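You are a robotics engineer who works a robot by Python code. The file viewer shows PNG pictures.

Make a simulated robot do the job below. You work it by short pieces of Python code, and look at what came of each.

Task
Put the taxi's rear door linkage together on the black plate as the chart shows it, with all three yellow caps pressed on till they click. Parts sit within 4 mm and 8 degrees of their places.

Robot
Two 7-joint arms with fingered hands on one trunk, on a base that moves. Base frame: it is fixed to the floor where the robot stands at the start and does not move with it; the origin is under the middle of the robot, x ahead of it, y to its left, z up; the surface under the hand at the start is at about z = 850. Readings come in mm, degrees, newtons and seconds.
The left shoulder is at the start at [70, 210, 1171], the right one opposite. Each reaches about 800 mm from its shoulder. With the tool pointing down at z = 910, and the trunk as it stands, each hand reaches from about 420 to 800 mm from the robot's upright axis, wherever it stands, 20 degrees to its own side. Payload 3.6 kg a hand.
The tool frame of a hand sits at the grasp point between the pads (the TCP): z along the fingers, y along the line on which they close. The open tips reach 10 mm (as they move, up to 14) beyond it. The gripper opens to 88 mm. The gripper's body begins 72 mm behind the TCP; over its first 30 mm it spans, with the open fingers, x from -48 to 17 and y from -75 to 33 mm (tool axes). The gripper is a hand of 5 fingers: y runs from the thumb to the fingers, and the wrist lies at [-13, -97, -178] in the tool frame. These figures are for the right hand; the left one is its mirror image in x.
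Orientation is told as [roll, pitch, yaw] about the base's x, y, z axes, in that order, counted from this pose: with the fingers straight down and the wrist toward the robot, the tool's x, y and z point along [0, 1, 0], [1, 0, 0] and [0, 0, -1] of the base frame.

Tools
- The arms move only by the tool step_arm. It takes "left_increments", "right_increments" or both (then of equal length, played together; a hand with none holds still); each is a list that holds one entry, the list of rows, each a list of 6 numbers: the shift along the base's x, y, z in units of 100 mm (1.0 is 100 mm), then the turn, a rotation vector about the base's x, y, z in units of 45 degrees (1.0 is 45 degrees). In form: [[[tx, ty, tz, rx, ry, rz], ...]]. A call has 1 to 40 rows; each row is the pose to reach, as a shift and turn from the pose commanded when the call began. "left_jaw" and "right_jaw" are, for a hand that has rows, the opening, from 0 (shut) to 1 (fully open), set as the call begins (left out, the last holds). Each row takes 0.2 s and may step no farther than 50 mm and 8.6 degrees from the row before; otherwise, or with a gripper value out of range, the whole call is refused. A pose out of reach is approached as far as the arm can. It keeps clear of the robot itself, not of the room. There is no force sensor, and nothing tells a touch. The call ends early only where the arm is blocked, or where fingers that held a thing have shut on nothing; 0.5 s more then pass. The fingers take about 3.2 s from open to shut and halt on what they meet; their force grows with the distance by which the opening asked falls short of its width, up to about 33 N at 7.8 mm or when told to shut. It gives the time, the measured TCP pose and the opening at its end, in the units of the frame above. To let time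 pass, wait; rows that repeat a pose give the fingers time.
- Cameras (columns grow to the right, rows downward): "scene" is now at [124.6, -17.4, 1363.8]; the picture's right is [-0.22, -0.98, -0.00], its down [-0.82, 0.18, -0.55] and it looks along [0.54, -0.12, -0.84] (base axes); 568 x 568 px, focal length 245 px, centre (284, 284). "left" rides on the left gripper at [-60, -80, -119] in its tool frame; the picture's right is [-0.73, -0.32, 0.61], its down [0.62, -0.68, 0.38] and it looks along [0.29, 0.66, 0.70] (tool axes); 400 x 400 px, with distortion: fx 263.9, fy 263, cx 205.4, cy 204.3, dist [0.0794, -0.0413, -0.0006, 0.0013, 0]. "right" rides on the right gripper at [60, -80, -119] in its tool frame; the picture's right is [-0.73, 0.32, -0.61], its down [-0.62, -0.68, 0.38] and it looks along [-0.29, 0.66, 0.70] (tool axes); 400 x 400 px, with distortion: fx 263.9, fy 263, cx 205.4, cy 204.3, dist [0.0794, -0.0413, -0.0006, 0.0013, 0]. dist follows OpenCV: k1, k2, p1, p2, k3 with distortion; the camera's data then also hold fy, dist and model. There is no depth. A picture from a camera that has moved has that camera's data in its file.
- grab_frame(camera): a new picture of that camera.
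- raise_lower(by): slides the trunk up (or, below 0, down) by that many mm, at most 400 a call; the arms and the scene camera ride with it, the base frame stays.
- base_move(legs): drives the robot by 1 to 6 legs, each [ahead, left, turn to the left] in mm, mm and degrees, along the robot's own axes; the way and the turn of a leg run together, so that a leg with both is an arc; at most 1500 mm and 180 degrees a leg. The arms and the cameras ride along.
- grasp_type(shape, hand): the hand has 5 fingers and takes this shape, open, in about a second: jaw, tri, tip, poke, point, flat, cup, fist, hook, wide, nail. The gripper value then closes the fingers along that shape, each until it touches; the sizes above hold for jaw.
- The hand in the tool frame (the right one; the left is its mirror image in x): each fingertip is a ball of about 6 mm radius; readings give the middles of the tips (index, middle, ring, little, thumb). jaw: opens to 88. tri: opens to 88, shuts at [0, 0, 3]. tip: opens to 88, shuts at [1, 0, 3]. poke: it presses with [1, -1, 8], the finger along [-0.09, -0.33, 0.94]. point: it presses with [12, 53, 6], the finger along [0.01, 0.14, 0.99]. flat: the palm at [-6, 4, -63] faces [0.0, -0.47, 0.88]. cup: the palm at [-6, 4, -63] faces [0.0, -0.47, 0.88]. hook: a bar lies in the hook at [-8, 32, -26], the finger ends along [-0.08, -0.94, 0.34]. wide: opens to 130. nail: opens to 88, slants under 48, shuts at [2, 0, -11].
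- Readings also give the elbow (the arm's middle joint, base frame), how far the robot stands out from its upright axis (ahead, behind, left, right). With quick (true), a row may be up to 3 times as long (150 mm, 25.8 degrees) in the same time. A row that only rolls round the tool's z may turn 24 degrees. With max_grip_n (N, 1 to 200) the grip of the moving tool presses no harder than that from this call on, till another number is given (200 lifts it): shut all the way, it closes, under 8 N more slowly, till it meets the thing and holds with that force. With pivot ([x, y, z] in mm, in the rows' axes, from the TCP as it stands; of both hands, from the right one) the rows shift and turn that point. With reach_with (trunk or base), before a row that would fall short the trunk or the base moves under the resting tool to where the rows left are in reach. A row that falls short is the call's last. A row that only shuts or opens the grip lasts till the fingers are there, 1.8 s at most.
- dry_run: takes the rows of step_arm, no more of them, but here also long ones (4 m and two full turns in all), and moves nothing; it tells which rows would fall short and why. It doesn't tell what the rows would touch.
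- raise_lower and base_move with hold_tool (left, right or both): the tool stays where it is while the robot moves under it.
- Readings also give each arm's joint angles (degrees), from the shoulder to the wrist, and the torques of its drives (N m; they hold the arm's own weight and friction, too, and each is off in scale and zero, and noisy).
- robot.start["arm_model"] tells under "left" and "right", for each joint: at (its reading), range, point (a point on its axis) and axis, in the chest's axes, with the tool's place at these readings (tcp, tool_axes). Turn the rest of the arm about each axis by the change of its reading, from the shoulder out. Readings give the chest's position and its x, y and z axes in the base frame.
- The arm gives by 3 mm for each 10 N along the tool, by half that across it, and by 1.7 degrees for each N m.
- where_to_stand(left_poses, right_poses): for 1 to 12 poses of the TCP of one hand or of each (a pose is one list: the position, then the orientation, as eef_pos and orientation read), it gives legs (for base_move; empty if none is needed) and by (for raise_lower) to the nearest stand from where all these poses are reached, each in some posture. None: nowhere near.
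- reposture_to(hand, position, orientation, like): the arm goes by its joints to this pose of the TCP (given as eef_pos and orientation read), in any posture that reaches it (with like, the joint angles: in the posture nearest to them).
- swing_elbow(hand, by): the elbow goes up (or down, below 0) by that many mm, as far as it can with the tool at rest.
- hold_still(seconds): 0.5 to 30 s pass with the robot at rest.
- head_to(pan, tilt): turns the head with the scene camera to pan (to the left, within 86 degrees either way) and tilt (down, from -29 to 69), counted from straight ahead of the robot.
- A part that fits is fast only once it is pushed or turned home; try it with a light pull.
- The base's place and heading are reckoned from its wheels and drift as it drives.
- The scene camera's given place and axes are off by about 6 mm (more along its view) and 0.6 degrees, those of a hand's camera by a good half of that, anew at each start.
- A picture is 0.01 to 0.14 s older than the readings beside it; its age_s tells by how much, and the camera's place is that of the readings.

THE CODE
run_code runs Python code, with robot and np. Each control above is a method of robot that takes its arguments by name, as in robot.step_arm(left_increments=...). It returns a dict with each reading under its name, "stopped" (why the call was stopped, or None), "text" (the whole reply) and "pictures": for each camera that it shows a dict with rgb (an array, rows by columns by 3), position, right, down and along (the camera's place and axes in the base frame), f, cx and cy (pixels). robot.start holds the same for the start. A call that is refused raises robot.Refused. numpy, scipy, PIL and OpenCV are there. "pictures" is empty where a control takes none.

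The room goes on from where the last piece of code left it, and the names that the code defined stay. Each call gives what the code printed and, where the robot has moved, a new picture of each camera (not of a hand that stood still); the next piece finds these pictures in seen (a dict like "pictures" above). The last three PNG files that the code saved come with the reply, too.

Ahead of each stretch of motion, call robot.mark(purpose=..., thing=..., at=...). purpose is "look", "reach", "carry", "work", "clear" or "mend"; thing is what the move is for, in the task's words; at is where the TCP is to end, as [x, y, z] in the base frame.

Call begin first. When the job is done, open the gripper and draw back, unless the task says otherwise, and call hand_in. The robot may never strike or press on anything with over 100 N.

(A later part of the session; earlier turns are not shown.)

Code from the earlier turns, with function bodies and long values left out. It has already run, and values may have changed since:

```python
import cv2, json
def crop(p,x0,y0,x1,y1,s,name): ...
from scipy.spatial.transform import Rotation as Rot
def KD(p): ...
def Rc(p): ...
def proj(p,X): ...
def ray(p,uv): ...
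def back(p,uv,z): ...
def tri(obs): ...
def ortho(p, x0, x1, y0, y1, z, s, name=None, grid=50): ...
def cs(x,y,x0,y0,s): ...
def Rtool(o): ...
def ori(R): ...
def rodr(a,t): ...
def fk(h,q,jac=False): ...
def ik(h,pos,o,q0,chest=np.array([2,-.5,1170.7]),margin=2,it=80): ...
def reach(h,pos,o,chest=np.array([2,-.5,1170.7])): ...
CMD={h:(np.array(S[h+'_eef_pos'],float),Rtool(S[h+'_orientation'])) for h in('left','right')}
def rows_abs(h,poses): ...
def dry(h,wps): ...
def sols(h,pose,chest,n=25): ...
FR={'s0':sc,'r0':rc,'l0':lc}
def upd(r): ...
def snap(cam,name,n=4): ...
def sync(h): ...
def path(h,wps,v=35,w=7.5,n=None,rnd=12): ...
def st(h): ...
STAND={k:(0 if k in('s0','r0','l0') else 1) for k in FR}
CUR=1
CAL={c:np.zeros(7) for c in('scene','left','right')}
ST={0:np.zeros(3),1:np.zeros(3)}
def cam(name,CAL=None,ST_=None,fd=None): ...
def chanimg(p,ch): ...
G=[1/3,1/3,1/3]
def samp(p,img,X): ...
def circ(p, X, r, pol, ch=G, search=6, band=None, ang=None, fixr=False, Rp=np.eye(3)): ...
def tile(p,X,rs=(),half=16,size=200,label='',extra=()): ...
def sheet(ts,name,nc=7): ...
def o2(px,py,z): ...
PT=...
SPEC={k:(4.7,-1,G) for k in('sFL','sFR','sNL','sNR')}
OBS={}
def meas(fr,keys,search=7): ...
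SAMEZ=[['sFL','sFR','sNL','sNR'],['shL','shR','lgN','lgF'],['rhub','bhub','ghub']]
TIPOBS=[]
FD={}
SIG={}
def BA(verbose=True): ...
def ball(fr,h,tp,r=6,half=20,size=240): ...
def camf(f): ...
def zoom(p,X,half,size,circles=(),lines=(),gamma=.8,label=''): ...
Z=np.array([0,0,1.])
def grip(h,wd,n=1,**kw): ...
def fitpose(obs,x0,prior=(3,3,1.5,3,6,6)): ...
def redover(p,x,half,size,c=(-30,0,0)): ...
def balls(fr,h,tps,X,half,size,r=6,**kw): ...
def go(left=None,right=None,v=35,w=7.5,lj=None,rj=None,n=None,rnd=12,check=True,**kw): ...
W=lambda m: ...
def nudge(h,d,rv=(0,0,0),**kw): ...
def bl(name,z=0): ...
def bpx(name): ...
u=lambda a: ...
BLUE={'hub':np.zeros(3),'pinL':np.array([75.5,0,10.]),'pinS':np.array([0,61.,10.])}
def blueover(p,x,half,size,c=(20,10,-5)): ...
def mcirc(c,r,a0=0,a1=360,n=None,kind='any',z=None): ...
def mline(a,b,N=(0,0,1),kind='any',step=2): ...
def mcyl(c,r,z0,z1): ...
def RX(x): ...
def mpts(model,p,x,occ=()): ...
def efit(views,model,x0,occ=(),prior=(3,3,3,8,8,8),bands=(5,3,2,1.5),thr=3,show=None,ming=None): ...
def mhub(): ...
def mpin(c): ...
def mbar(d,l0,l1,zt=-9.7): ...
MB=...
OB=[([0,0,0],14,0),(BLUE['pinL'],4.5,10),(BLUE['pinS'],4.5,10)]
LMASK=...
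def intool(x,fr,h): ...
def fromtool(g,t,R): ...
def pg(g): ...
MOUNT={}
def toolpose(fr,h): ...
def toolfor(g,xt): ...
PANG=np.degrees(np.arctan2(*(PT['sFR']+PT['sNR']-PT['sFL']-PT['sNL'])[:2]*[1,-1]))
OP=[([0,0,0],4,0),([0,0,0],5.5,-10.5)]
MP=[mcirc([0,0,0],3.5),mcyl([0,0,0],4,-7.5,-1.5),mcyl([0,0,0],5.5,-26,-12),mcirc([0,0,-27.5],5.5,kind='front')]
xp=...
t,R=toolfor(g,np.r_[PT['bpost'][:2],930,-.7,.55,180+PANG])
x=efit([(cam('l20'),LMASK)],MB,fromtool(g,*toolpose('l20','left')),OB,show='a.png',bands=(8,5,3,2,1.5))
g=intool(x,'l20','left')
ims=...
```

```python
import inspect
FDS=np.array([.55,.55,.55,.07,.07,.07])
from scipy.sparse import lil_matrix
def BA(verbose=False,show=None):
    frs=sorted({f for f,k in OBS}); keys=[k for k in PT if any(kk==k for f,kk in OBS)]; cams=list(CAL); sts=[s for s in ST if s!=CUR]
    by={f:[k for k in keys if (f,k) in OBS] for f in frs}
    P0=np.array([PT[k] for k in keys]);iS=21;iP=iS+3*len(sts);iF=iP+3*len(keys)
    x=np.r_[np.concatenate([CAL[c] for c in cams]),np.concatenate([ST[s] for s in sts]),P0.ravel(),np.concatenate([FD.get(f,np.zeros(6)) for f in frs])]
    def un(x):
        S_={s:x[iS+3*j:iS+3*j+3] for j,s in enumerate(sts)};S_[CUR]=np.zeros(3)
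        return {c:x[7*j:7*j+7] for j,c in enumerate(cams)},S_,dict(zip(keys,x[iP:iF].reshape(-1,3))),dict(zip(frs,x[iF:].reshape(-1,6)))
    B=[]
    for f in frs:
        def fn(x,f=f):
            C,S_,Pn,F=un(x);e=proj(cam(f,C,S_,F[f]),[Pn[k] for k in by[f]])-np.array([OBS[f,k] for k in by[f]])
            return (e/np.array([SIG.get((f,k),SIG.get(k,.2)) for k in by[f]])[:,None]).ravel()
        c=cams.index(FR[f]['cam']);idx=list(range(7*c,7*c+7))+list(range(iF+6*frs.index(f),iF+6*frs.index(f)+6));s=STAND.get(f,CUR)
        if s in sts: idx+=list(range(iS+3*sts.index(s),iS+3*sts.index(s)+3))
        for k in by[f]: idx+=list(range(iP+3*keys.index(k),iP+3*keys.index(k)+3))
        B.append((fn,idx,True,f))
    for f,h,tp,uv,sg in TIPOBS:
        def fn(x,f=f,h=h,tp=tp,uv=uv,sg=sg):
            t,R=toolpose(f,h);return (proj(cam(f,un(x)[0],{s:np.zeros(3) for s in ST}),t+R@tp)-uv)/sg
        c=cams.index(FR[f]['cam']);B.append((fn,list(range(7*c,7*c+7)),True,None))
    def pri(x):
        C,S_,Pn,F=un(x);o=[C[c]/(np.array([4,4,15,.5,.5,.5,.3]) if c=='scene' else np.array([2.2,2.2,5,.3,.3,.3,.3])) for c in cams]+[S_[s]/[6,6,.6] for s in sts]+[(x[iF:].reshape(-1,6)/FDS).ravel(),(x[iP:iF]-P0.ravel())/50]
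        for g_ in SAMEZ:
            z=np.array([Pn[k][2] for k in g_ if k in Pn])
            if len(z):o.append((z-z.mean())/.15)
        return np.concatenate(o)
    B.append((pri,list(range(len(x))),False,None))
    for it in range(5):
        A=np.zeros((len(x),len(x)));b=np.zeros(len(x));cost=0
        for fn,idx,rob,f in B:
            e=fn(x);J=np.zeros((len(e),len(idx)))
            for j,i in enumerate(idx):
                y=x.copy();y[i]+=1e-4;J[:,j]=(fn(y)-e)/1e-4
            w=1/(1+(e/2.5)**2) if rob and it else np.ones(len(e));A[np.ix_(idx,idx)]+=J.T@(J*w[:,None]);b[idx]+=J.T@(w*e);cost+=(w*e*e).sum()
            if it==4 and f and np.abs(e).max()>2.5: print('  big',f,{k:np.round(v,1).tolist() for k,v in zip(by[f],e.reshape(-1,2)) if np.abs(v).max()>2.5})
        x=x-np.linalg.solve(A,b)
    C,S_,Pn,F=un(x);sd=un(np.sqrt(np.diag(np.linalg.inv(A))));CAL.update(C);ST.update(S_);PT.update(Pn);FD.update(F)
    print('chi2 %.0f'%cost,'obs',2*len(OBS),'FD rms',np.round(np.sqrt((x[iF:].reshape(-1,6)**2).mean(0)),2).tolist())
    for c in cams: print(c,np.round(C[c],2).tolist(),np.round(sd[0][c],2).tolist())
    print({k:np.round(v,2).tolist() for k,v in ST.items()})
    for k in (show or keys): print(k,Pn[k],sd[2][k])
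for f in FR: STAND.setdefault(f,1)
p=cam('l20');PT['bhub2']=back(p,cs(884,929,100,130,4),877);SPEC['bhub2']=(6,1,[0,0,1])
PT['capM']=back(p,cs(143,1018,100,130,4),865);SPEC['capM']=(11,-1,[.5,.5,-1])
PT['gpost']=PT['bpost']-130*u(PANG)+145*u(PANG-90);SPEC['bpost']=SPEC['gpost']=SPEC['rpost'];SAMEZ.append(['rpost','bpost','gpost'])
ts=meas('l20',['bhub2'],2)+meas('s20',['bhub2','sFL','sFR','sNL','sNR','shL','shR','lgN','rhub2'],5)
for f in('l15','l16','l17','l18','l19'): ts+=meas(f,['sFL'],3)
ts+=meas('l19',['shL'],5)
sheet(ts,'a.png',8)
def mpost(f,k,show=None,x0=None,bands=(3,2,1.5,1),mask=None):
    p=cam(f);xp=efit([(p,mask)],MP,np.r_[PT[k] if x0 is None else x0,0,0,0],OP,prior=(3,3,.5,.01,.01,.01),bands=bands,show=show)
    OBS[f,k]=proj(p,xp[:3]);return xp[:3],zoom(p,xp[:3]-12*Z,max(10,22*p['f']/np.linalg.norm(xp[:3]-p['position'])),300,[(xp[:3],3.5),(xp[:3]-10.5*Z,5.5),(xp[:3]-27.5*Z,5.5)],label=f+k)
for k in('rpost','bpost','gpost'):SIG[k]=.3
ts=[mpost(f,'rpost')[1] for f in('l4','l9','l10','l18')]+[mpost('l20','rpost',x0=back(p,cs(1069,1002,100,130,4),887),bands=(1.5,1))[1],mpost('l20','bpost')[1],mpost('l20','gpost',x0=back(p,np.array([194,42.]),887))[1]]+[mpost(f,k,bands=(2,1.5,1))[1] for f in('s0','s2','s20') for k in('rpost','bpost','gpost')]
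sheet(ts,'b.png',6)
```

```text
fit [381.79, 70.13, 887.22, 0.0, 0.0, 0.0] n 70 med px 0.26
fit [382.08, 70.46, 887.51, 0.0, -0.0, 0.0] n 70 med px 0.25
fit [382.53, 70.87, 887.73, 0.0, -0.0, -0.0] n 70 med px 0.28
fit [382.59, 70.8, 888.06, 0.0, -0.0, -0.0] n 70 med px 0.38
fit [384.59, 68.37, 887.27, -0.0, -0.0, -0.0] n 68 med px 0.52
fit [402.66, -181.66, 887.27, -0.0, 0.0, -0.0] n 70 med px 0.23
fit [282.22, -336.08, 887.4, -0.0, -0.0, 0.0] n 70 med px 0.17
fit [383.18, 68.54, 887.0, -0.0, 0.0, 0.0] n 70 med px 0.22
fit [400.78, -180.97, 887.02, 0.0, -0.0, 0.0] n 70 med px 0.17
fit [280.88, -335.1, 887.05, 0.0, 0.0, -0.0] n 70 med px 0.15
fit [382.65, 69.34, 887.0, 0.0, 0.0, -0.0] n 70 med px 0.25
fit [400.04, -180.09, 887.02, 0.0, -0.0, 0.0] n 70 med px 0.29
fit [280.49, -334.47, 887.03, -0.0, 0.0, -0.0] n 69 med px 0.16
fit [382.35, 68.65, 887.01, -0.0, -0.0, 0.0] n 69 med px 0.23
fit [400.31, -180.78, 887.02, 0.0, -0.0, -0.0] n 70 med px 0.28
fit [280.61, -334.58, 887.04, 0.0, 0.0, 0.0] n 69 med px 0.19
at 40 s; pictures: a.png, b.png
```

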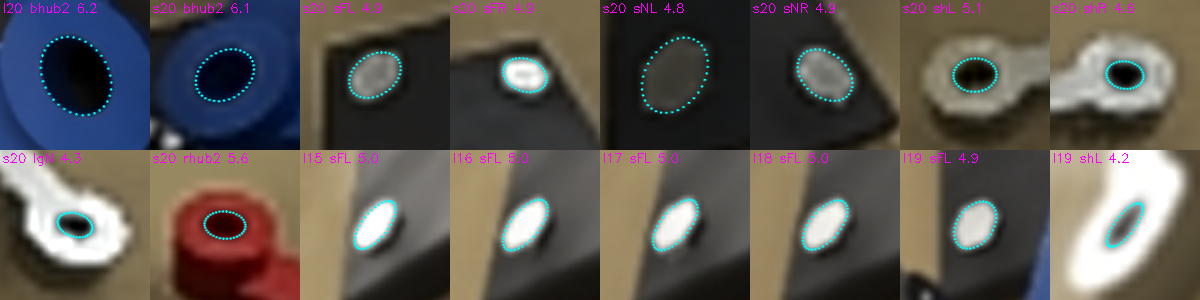

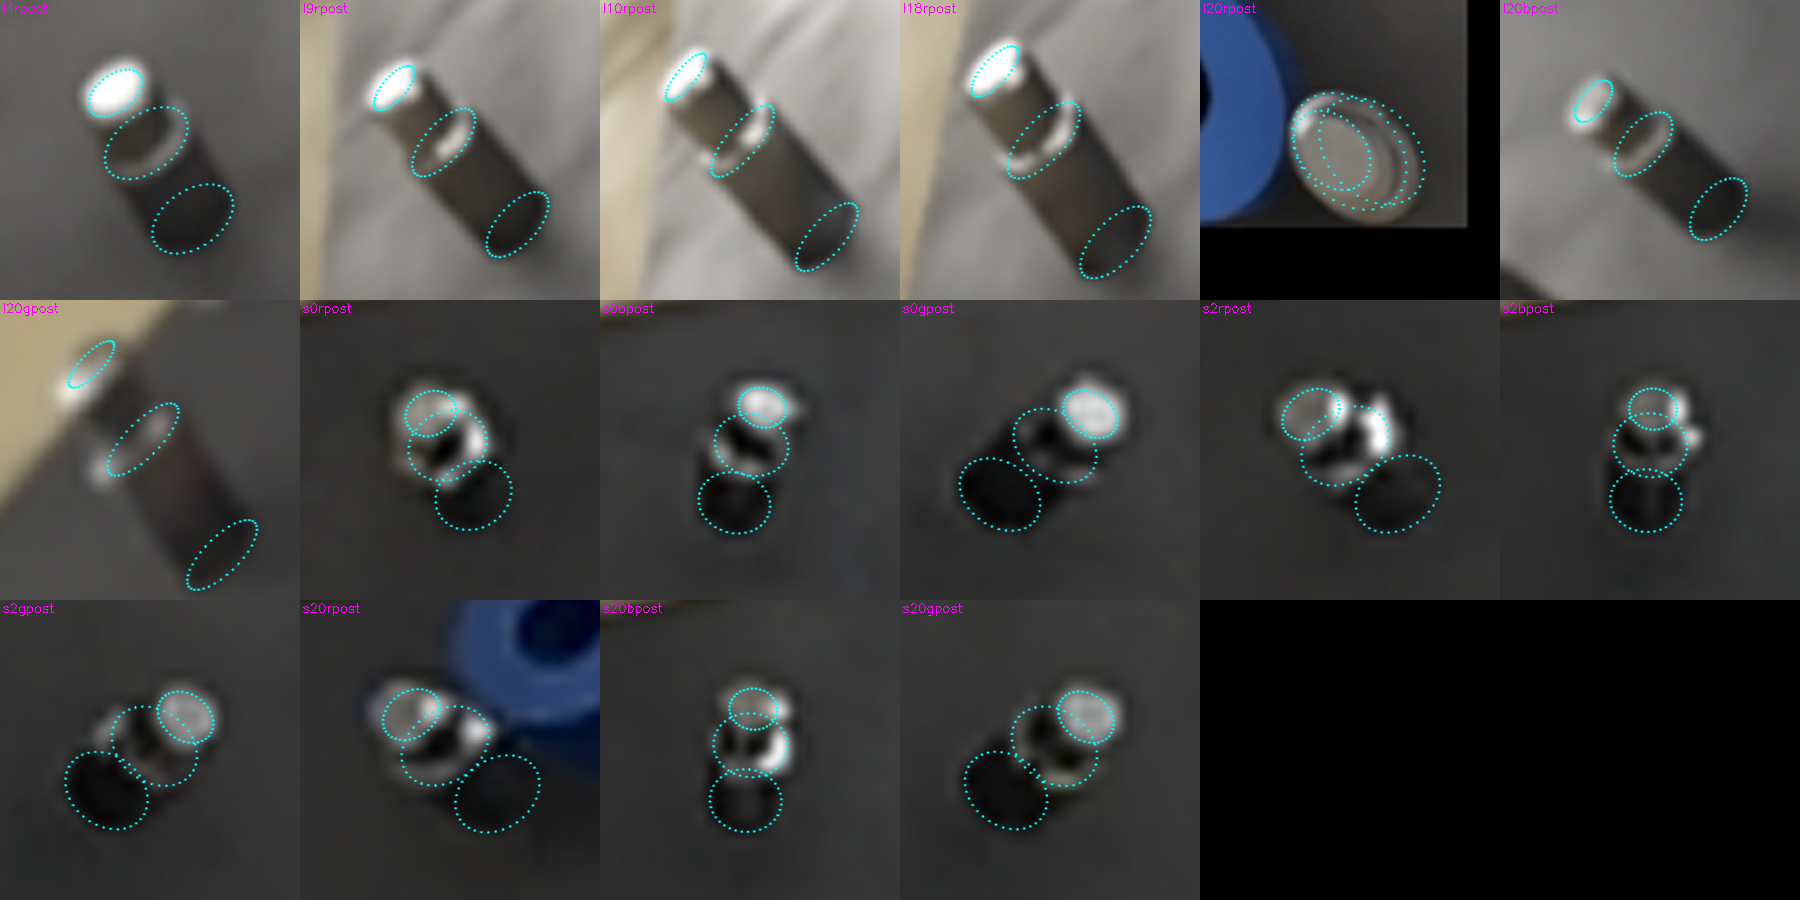

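```python
OBS['l20','rpost']=cs(1069,1002,100,130,4);SIG['l20','rpost']=.5
BA()
p=camf('l20');Pn=back(p,cs(638,405,100,130,4),PT['bhub2'][2]+10);d=Pn-PT['bhub2'];a=np.degrees(np.arctan2(d[1],d[0]))
xb=efit([(p,LMASK),camf('s20')],MB,np.r_[PT['bhub2'],0,0,a],OB,show='a.png')
print(Pn,a)
dry('right',[([500,-200,950],[0,0,50]),([380,-30,920],[0,0,90]),([380,-30,880],[0,0,90]),([360,-70,880],[0,0,90]),([380,0,920],[0,0,115]),([380,0,871],[0,0,115]),([380,0,915],[0,0,115]),([400,-180,915],[0,0,49]),([400,-180,871],[0,0,49])])
```

```text
chi2 80 obs 270 FD rms [0.22, 0.37, 0.26, 0.02, 0.03, 0.02]
scene [0.27, -2.08, 21.79, 0.3, -0.08, 0.3, 0.07] [1.25, 0.97, 1.62, 0.09, 0.11, 0.06, 0.27]
left [-1.04, -2.38, 4.93, -0.07, 0.22, -0.03, -0.05] [0.7, 0.65, 1.02, 0.11, 0.14, 0.11, 0.27]
right [-1.57, -0.47, 1.08, 0.03, 0.32, 0.28, 0.01] [0.56, 0.53, 1.52, 0.1, 0.1, 0.1, 0.25]
{0: [0.81, 0.69, -0.02], 1: [0.0, 0.0, 0.0]}
sFL [408.  103.6 862.8] [0.8 0.5 0.8]
sFR [ 442.7 -381.8  862.8] [0.9 0.7 0.9]
sNL [212.6  89.9 862.8] [0.8 0.7 0.9]
sNR [ 246.9 -395.8  862.8] [0.9 0.9 0.9]
shL [ 524.4 -146.5  861.9] [0.9 0.5 0.9]
shR [ 535.5 -276.3  861.8] [0.9 0.6 0.9]
lgN [ 524.8 -450.2  861.9] [1.  0.8 0.9]
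lgF [ 770.  -401.6  861.9] [1.2 0.7 0.9]
rhub [ 758.4 -333.4  867.4] [1.1 0.6 0.9]
bhub [348.5 246.5 867.4] [0.8 0.6 0.9]
ghub [698.3 285.  867.4] [1.3 1.  0.9]
tc [ 848.1 -499.   848.5] [1.9 1.5 1.7]
foot [ 795.5 -230.9  852. ] [2.4 1.2 2.8]
rpin [ 682.9 -335.7  876.9] [1.1 0.7 1.3]
rpost [382.4  68.5 887.1] [0.8 0.5 0.8]
bpinL [326.7 174.6 877.4] [0.8 0.9 1.1]
rhub2 [ 649.9 -283.1  867.4] [1.  0.6 0.9]
bpost [ 400.5 -181.   887.1] [0.8 0.7 0.9]
bhub2 [396.2  52.9 877.8] [0.8 0.6 1.1]
gpost [ 280.9 -335.   887.1] [0.8 0.9 0.9]
fit [396.23, 52.94, 877.59, 0.43, -0.08, -104.79] n 725 med px 0.25
[377.3 -19.7 887.8] -104.58473249313498
every row is in reach
at 40 s; pictures: scene, a.png
```

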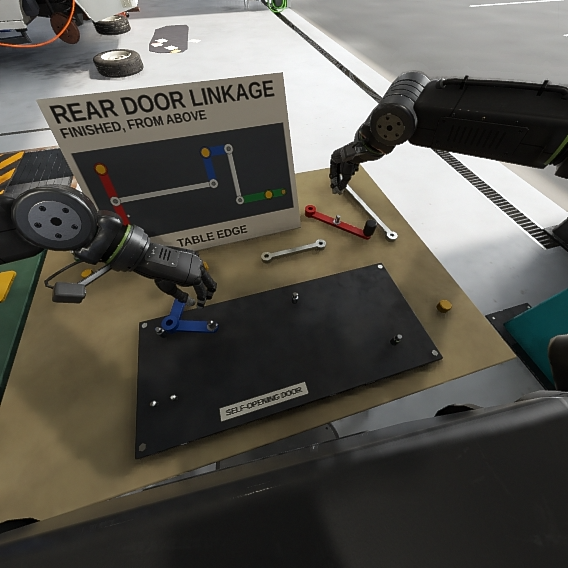

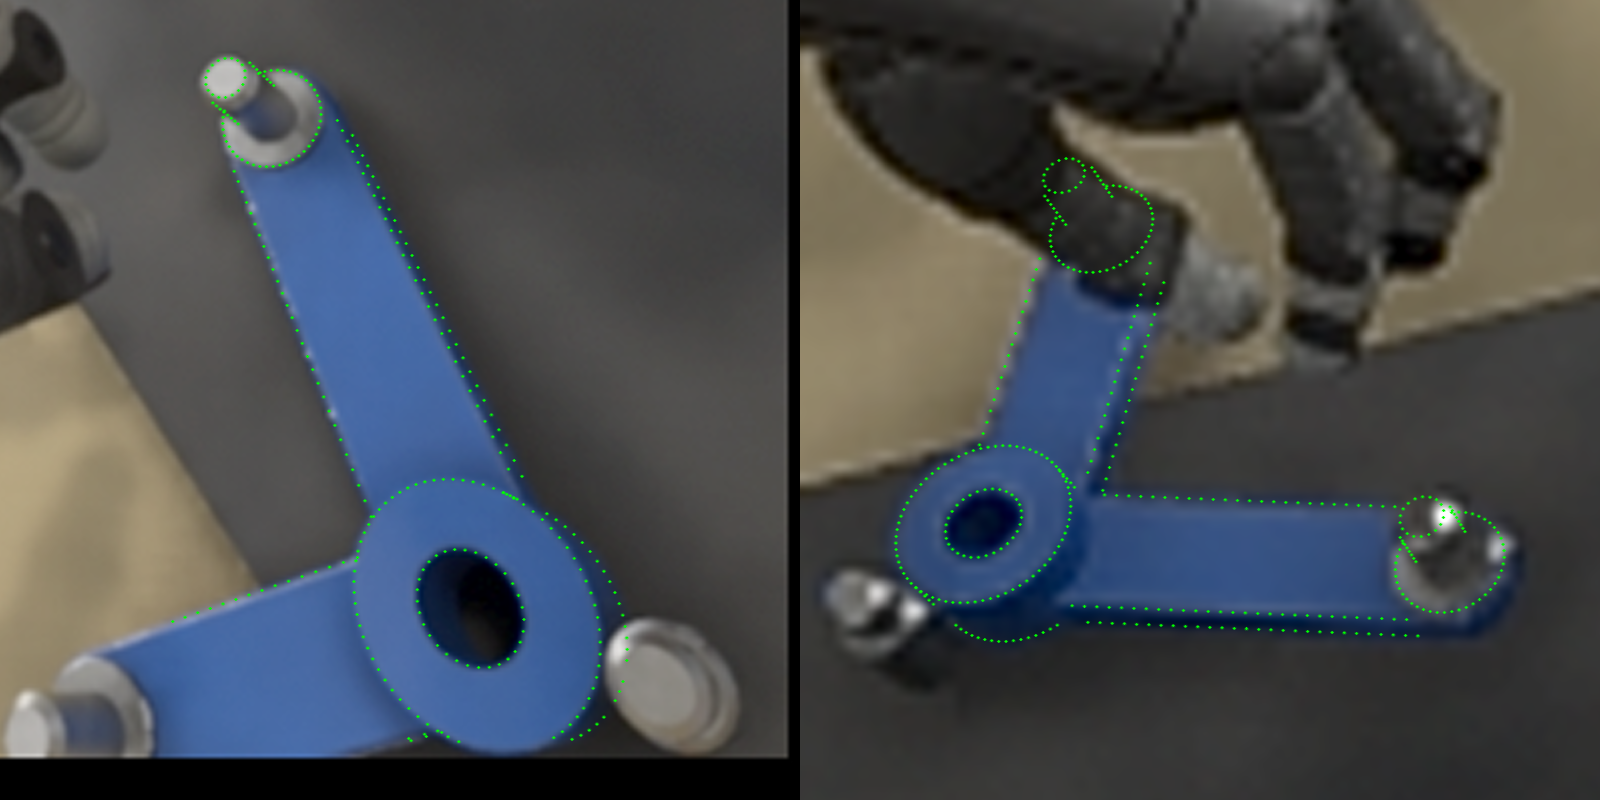

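```python
pin=xb[:3]+RX(xb)@BLUE['pinL'];pin[2]=0;T_=pin-15*u(75)
robot.mark(purpose='mend',thing='blue bell crank',at=list(T_-50*u(75)+882*Z))
go(left=[([430,150,950],[0,0,-55]),([570,258,955],[0,0,10])],lj=50,right=[([480,-220,945],[0,0,45]),(T_+915*Z,[0,0,75])],rj=50,v=35,w=7.5,rnd=25)
snap('right','r21');snap('left','l21');snap('scene','s21')
crop(FR['r21'],0,0,400,400,2,'a.png');crop(FR['l21'],100,50,400,400,3,'b.png')
```

```text
left pos [568.6, 257.4, 956.2] ori [0.0, -0.1, 10.3] w 51.4 | cmd [570. 258. 955.] [ 0.  0. 10.] t 43.9
   tips [[-6.9, 31.4, 4.5], [6.6, 31.5, 3.5], [20.8, -5.8, -45.5], [0.2, -31.9, 2.9]] tq [10.5, -3.17, 6.29, -1.36, -0.46, 0.37, -0.08]
right pos [372.4, -35.6, 915.7] ori [0.2, 0.1, 75.2] w 49.2 | cmd [373.  -34.5 915. ] [ 0.  0. 75.] t 43.9
   tips [[7.5, 31.8, 3.9], [-8.0, 31.1, 2.8], [-20.7, -6.3, -46.7], [-0.1, -31.6, 1.6]] tq [12.05, 0.39, 7.68, -0.14, -0.11, 0.36, 0.05]
at 44 s; pictures: scene, right, left, a.png, b.png
```

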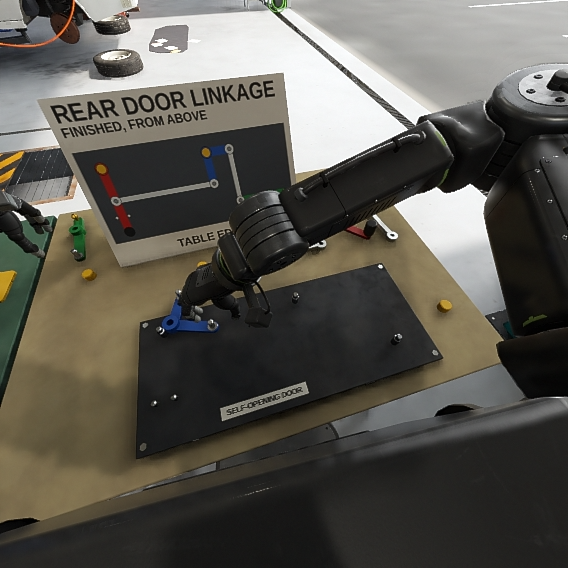

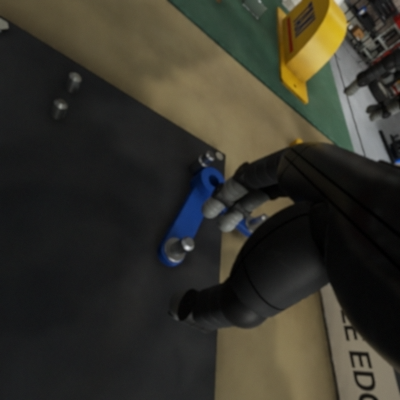

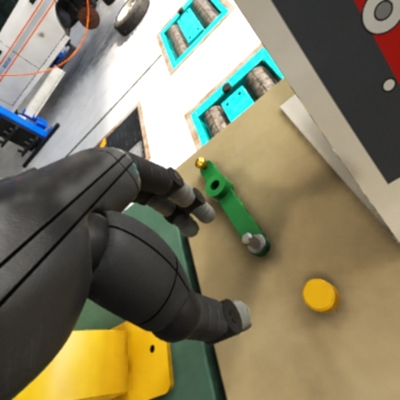

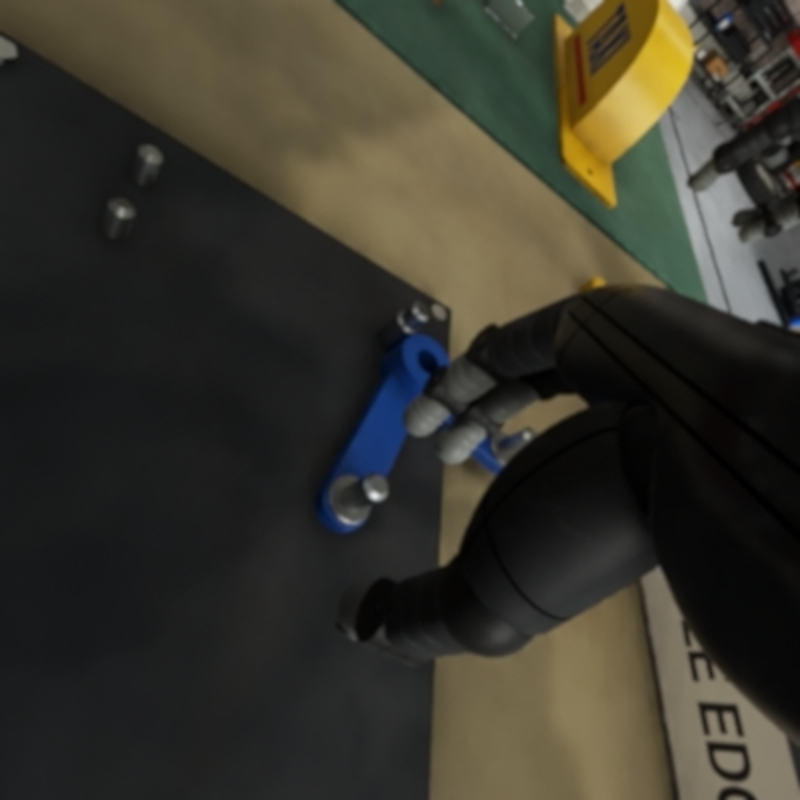

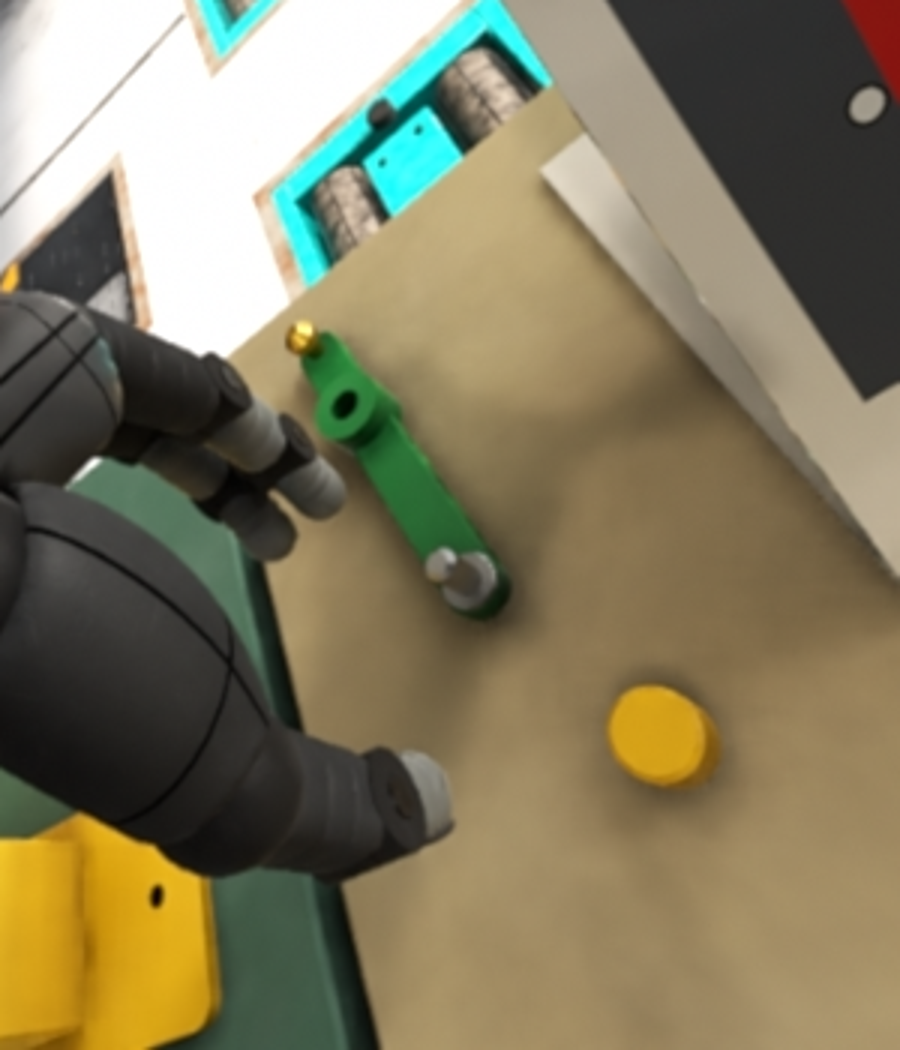

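```python
print(back(cam('r21'),np.array([376.5,488])/2,887.7))
T_=T_+[.4,.6,0];E=T_-52*u(72)
go(right=[(T_+881*Z,[0,0,75]),(E+881*Z,[0,0,73])],v=12,rnd=2)
snap('scene','s22');snap('right','r22')
crop(FR['r22'],100,100,300,350,4,'a.png')
```

```text
[375.7 -19.1 887.7]
right pos [356.7, -84.9, 881.8] ori [0.4, 0.1, 73.3] w 49.8 | cmd [357.3 -83.4 881. ] [ 0.  0. 73.] t 46.3
   tips [[7.5, 31.8, 3.9], [-6.8, 31.3, 2.9], [-20.7, -6.3, -46.7], [-0.1, -31.6, 1.6]] tq [12.08, 0.19, 6.93, 0.9, -0.06, 0.21, 0.06]
at 46 s; pictures: scene, right, a.png
```

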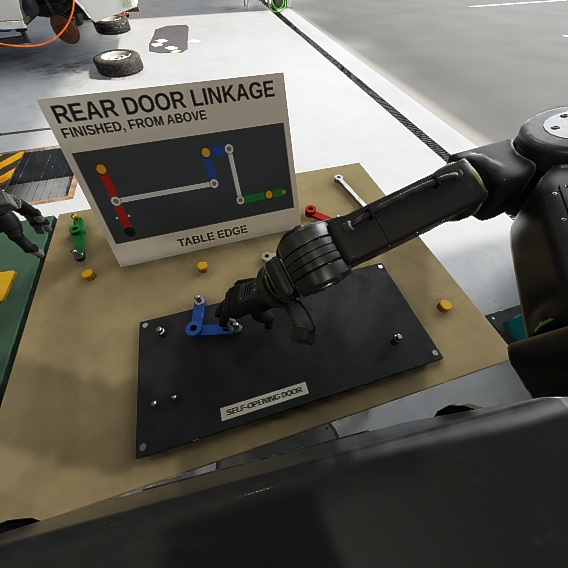

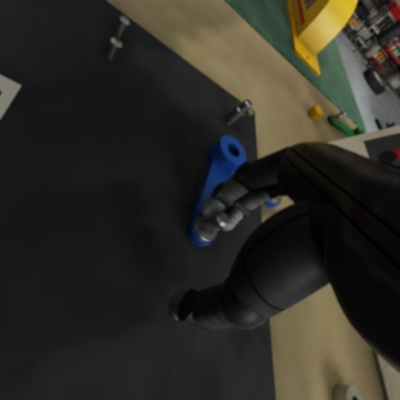

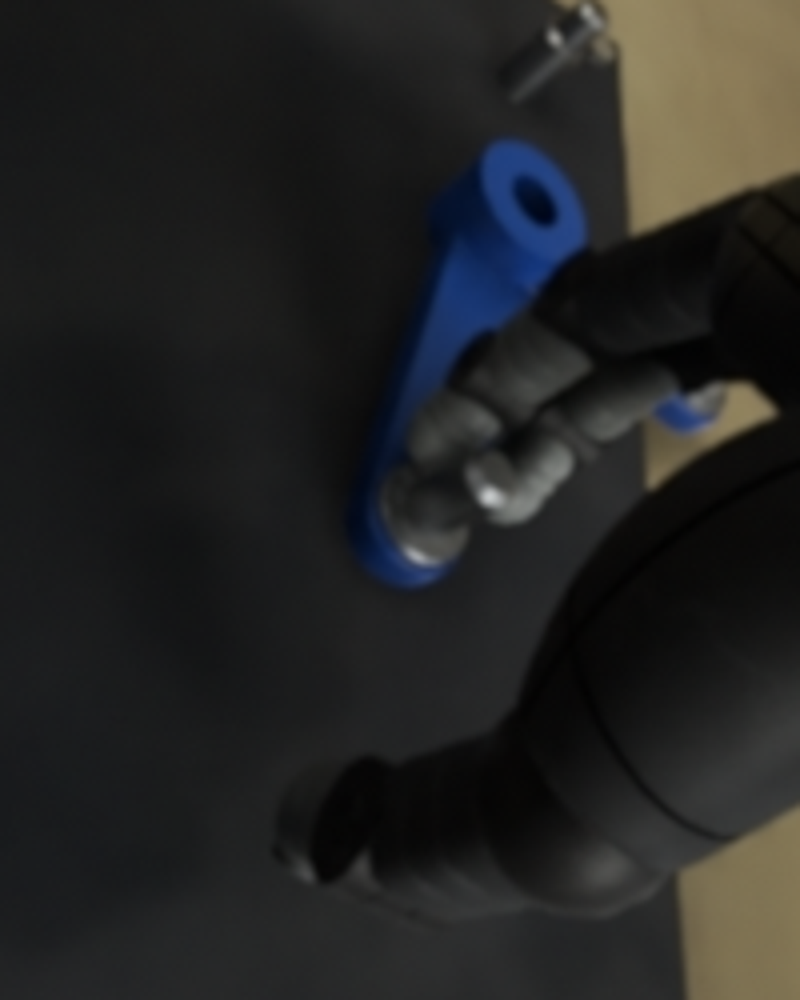

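```python
RMASK=[[(400,140),(295,140),(240,160),(200,205),(205,220),(222,233),(250,228),(228,280),(172,288),(163,320),(200,340),(330,345),(350,400),(400,400)]]
p=cam('r22');H=back(p,cs(535,199,100,100,4),877.7);Pn=back(p,cs(489,477,100,100,4),887.7);t,R=toolpose('r22','right');print(H,Pn,R.T@(Pn-t))
d=Pn-H
xb=efit([(p,RMASK),cam('s22')],MB,np.r_[H,0,0,np.degrees(np.arctan2(d[1],d[0]))],OB,prior=(3,3,.3,.3,.3,5),bands=(3,2,1.5))
yaw=xb[5]+225;T_=xb[:3]*[1,1,0]-1*u(yaw)
c=CMD['right'][0]
robot.mark(purpose='mend',thing='blue bell crank',at=list(T_+872*Z))
go(right=[(c+5*u(73)+3*Z,[0,0,73]),(c+12*u(73)+24*Z,[0,0,76]),(T_+904*Z,[0,3,yaw])],v=22,rnd=4,rj=42)
snap('right','r23');snap('scene','s23')
xb2=efit([(cam('r23'),RMASK)],MB,xb,OB,prior=(3,3,.3,.3,.3,5),bands=(3,2,1.5),show='a.png')
```

```text
[375.8  13.1 877.7] [362.2 -62.7 887.7] [ 0.5 23.1 -6.2]
fit [375.53, 11.97, 878.26, -0.16, -0.46, -99.54] n 622 med px 0.25
right pos [375.6, 10.8, 905.0] ori [0.3, 3.1, 125.7] w 40.9 | cmd [376.1  11.2 904. ] [  0.    3.  125.5] t 48.7
   tips [[8.4, 26.2, 4.6], [-7.7, 27.1, 3.0], [-20.3, -6.1, -47.0], [-0.4, -28.6, 2.4]] tq [14.6, -0.24, 8.27, 0.08, 0.16, 0.16, 0.05]
fit [374.17, 14.08, 877.7, -0.44, -0.73, -98.96] n 368 med px 0.35
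at 49 s; pictures: scene, right, a.png
```

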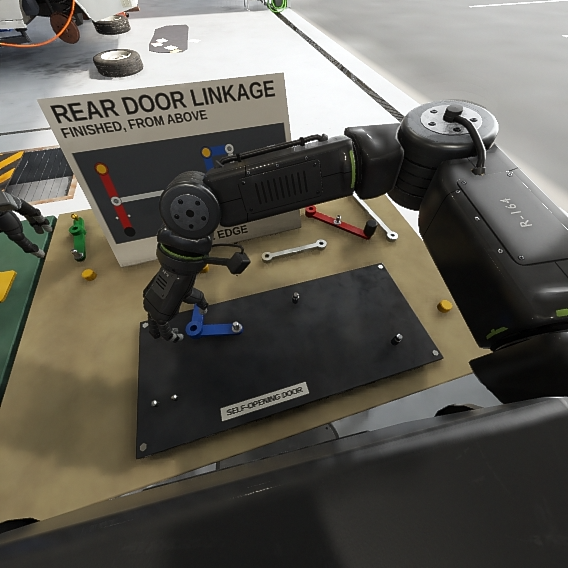

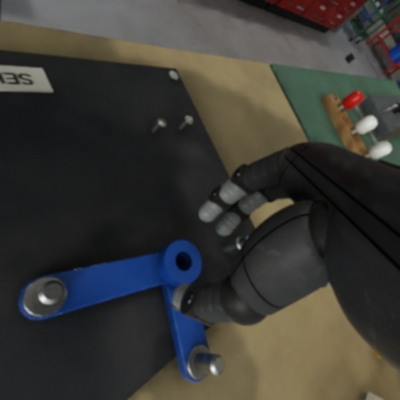

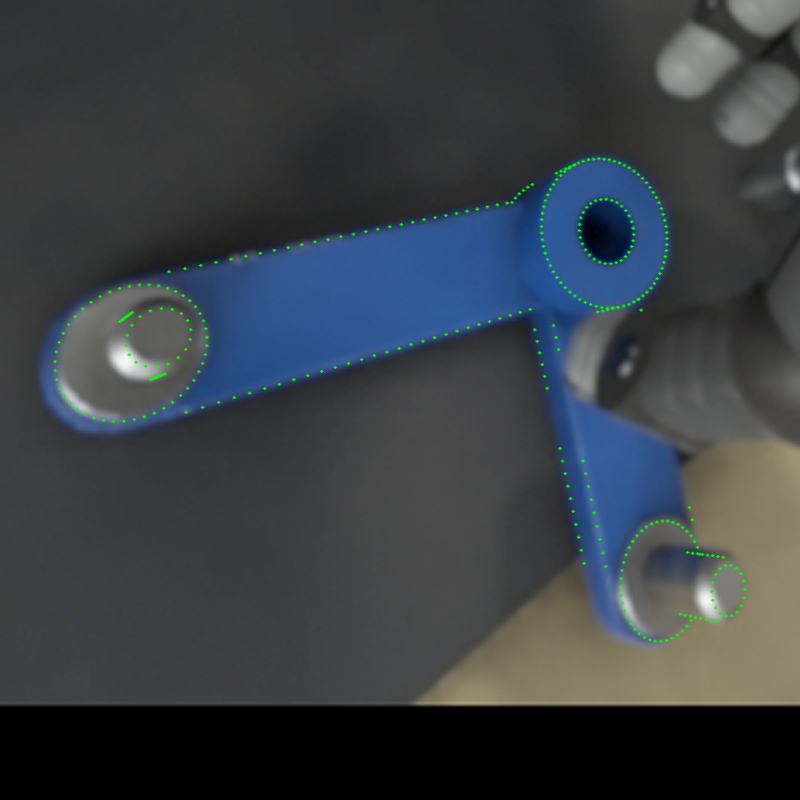

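```python
PT['bhub3']=xb[:3].copy();SPEC['bhub3']=SPEC['bhub2'];SAMEZ.append(['bhub2','bhub3'])
PT['bpin2']=np.array([377.3,-19.7,887.8]);SPEC['bpin2']=(3.5,-1,G);SIG['bpin2']=.5
ts=meas('r23',['bhub3','sNL'],5)+meas('r22',['bhub3'],4)+meas('s22',['bhub3','sFL','sFR','sNL','sNR','ghub'],4)+meas('s23',['sFR','sNL','sNR','shL','shR','lgN','ghub'],4)+meas('l21',['ghub'],5)+meas('l20',['bpin2'],2)+meas('r21',['bpin2'],3)+meas('s21',['bhub2','sFL','sFR','sNL','sNR','ghub'],4)
PT['capL']=back(cam('l21'),cs(658,735,100,50,3),865);SPEC['capL']=(11,-1,[.5,.5,-1]);SIG['capL']=SIG['capM']=.4
ts+=meas('l21',['capL'],2)+meas('s21',['capL'],4)+meas('s2',['capL','capM'],4)+meas('l19',['capL'],5)+meas('l20',['capM'],2)+meas('l2',['capM'],4)+meas('l0',['capM'],4)
sheet(ts,'a.png',8)
sheet([mpost('r22','rpost')[1],mpost('r21','rpost')[1]],'b.png')
for f,k in list(OBS):
    if k.startswith('cap'): del OBS[f,k]
del OBS['r21','rpost']
BA()
```

```text
fit [380.92, 67.99, 886.43, 0.0, 0.0, -0.0] n 69 med px 0.46
fit [380.94, 68.86, 886.94, 0.0, 0.0, 0.0] n 68 med px 0.21
chi2 98 obs 322 FD rms [0.27, 0.35, 0.25, 0.02, 0.03, 0.02]
scene [0.14, -0.8, 20.83, 0.24, -0.08, 0.29, 0.02] [0.85, 0.83, 1.4, 0.08, 0.08, 0.05, 0.26]
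left [-0.36, -2.76, 4.22, -0.05, 0.27, -0.04, -0.12] [0.61, 0.59, 0.79, 0.11, 0.13, 0.11, 0.27]
right [-1.78, -0.34, -0.79, 0.05, 0.25, 0.23, -0.0] [0.49, 0.49, 0.98, 0.1, 0.1, 0.09, 0.24]
{0: [0.72, 0.62, -0.01], 1: [0.0, 0.0, 0.0]}
sFL [406.8 103.8 863.3] [0.4 0.4 0.6]
sFR [ 441.6 -381.5  863.4] [0.5 0.5 0.6]
sNL [211.5  90.1 863.3] [0.4 0.5 0.6]
sNR [ 245.7 -395.3  863.3] [0.5 0.6 0.6]
shL [ 523.4 -146.2  862.4] [0.5 0.4 0.7]
shR [ 534.5 -276.   862.4] [0.5 0.4 0.7]
lgN [ 523.7 -450.1  862.4] [0.6 0.5 0.7]
lgF [ 769.4 -401.7  862.4] [0.8 0.5 0.7]
rhub [ 757.6 -333.3  868.2] [0.7 0.4 0.6]
bhub [347.3 246.6 868.1] [0.5 0.5 0.6]
ghub [697.3 285.5 868.2] [0.8 0.6 0.6]
tc [ 847.  -499.2  849.7] [1.7 1.4 1.6]
foot [ 794.7 -230.7  853. ] [2.3 1.1 2.7]
rpin [ 681.7 -335.5  877.9] [0.7 0.5 1.1]
rpost [381.2  68.8 887.6] [0.4 0.4 0.6]
bpinL [325.6 174.7 877.9] [0.6 0.8 1. ]
rhub2 [ 649.  -282.9  868.2] [0.7 0.5 0.6]
bpost [ 399.3 -180.6  887.5] [0.5 0.5 0.6]
bhub2 [394.8  53.3 878.8] [0.4 0.4 0.6]
gpost [ 279.7 -334.6  887.6] [0.5 0.6 0.6]
bhub3 [375.3  12.5 878.9] [0.4 0.5 0.6]
bpin2 [375.7 -19.7 888. ] [0.5 0.6 0.9]
at 49 s; pictures: a.png, b.png
```

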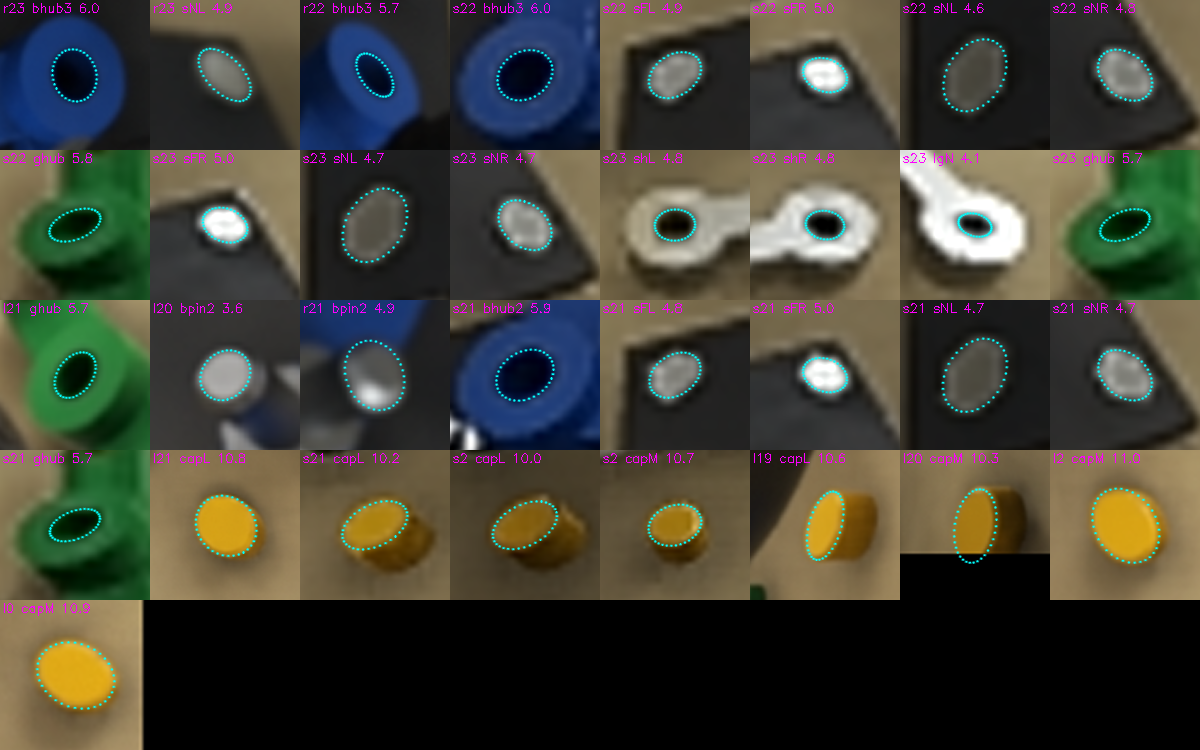

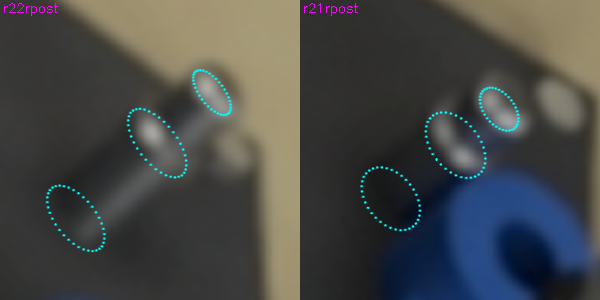

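```python
def adj(h,d,o=(0,0,0)): CMD[h]=(CMD[h][0]+np.array(d,float),Rtool(ori(CMD[h][1])+np.array(o,float)))
adj('right',[-.6,-.9,.8],[.25,.1,.2])
yaw=125.8;T_=PT['bhub3']*[1,1,0]-.8*u(yaw)
go(right=[(T_+875.2*Z,[0,2,yaw])],v=12)
snap('right','r24')
xb=efit([(cam('r24'),RMASK)],MB,np.r_[PT['bhub3'],0,0,-99.2],OB,prior=(3,3,.05,.1,.1,5),bands=(3,2,1.5),show='a.png');pg(intool(xb,'r24','right'));print(toolpose('r24','right')[0])
```

```text
right pos [376.2, 11.2, 875.2] ori [-0.1, 2.2, 125.4] w 40.9 | cmd [375.8  11.9 875.2] [  0.    2.  125.8] t 50.2
   tips [[8.4, 26.2, 4.6], [-7.7, 27.1, 3.0], [-20.3, -6.1, -47.0], [-0.4, -28.6, 2.4]] tq [14.72, -0.89, 8.32, 0.28, 0.21, 0.3, 0.04]
fit [374.77, 12.25, 878.9, 0.03, -0.02, -99.21] n 374 med px 0.33
in tool [-0.42, 1.65, -3.73] [-1.7, 1.51, 135.17]
[375.5  10.5 875.2]
at 50 s; pictures: scene, right, a.png
```

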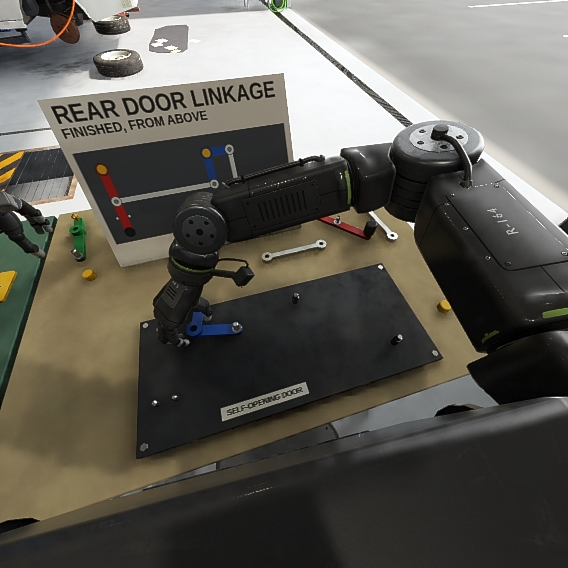

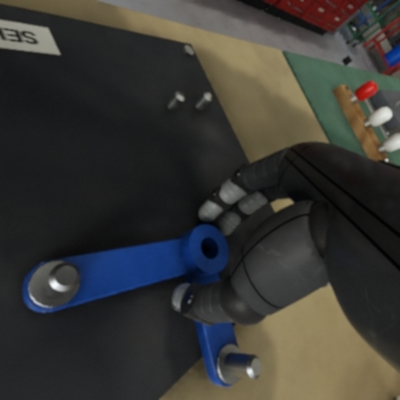

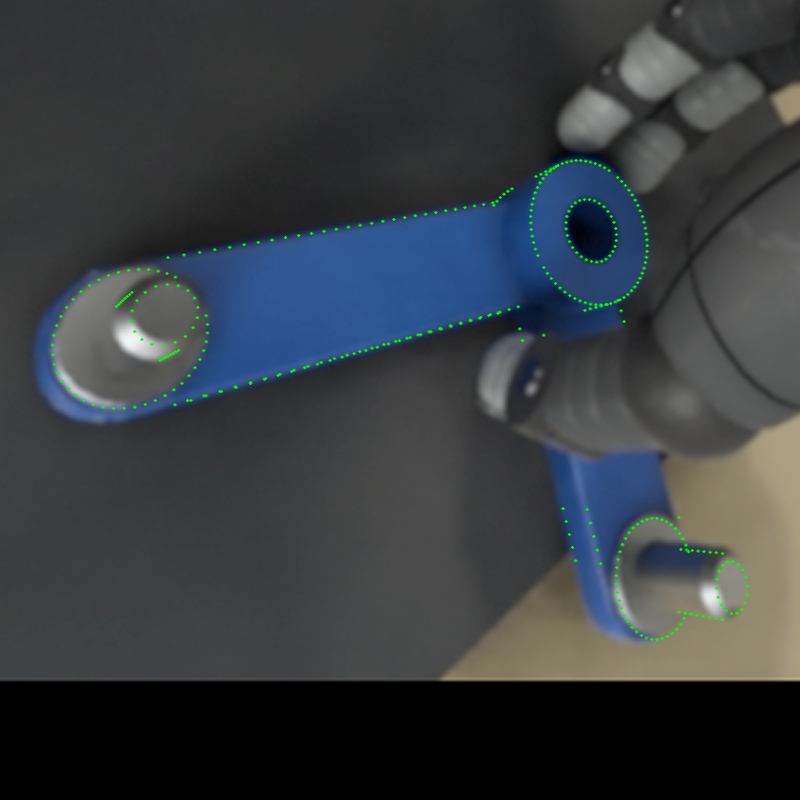

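```python
grip('right',0,max_grip_n=6)
snap('right','r25')
xb=efit([(cam('r25'),RMASK)],MB,xb,OB,prior=(3,3,.5,3,3,5),bands=(3,2,1.5),show='a.png');g=intool(xb,'r25','right');pg(g)
```

```text
right pos [376.2, 11.2, 875.2] ori [-0.1, 2.2, 125.5] w 19.5 | cmd [375.8  11.9 875.2] [  0.    2.  125.8] t 52.0
[[7.0, 14.7, 3.9], [-6.8, 16.1, 2.9], [-20.9, -6.0, -50.9], [-29.8, -6.5, -56.4], [-0.8, -18.4, 3.2]] [13.94, 0.39, 8.53, 0.31, 0.15, 0.2, 0.05]
fit [375.88, 10.98, 878.95, 0.07, -0.4, -99.29] n 368 med px 0.35
in tool [-0.62, -0.02, -3.63] [-1.67, 1.15, 135.08]
at 52 s; pictures: scene, right, a.png
```

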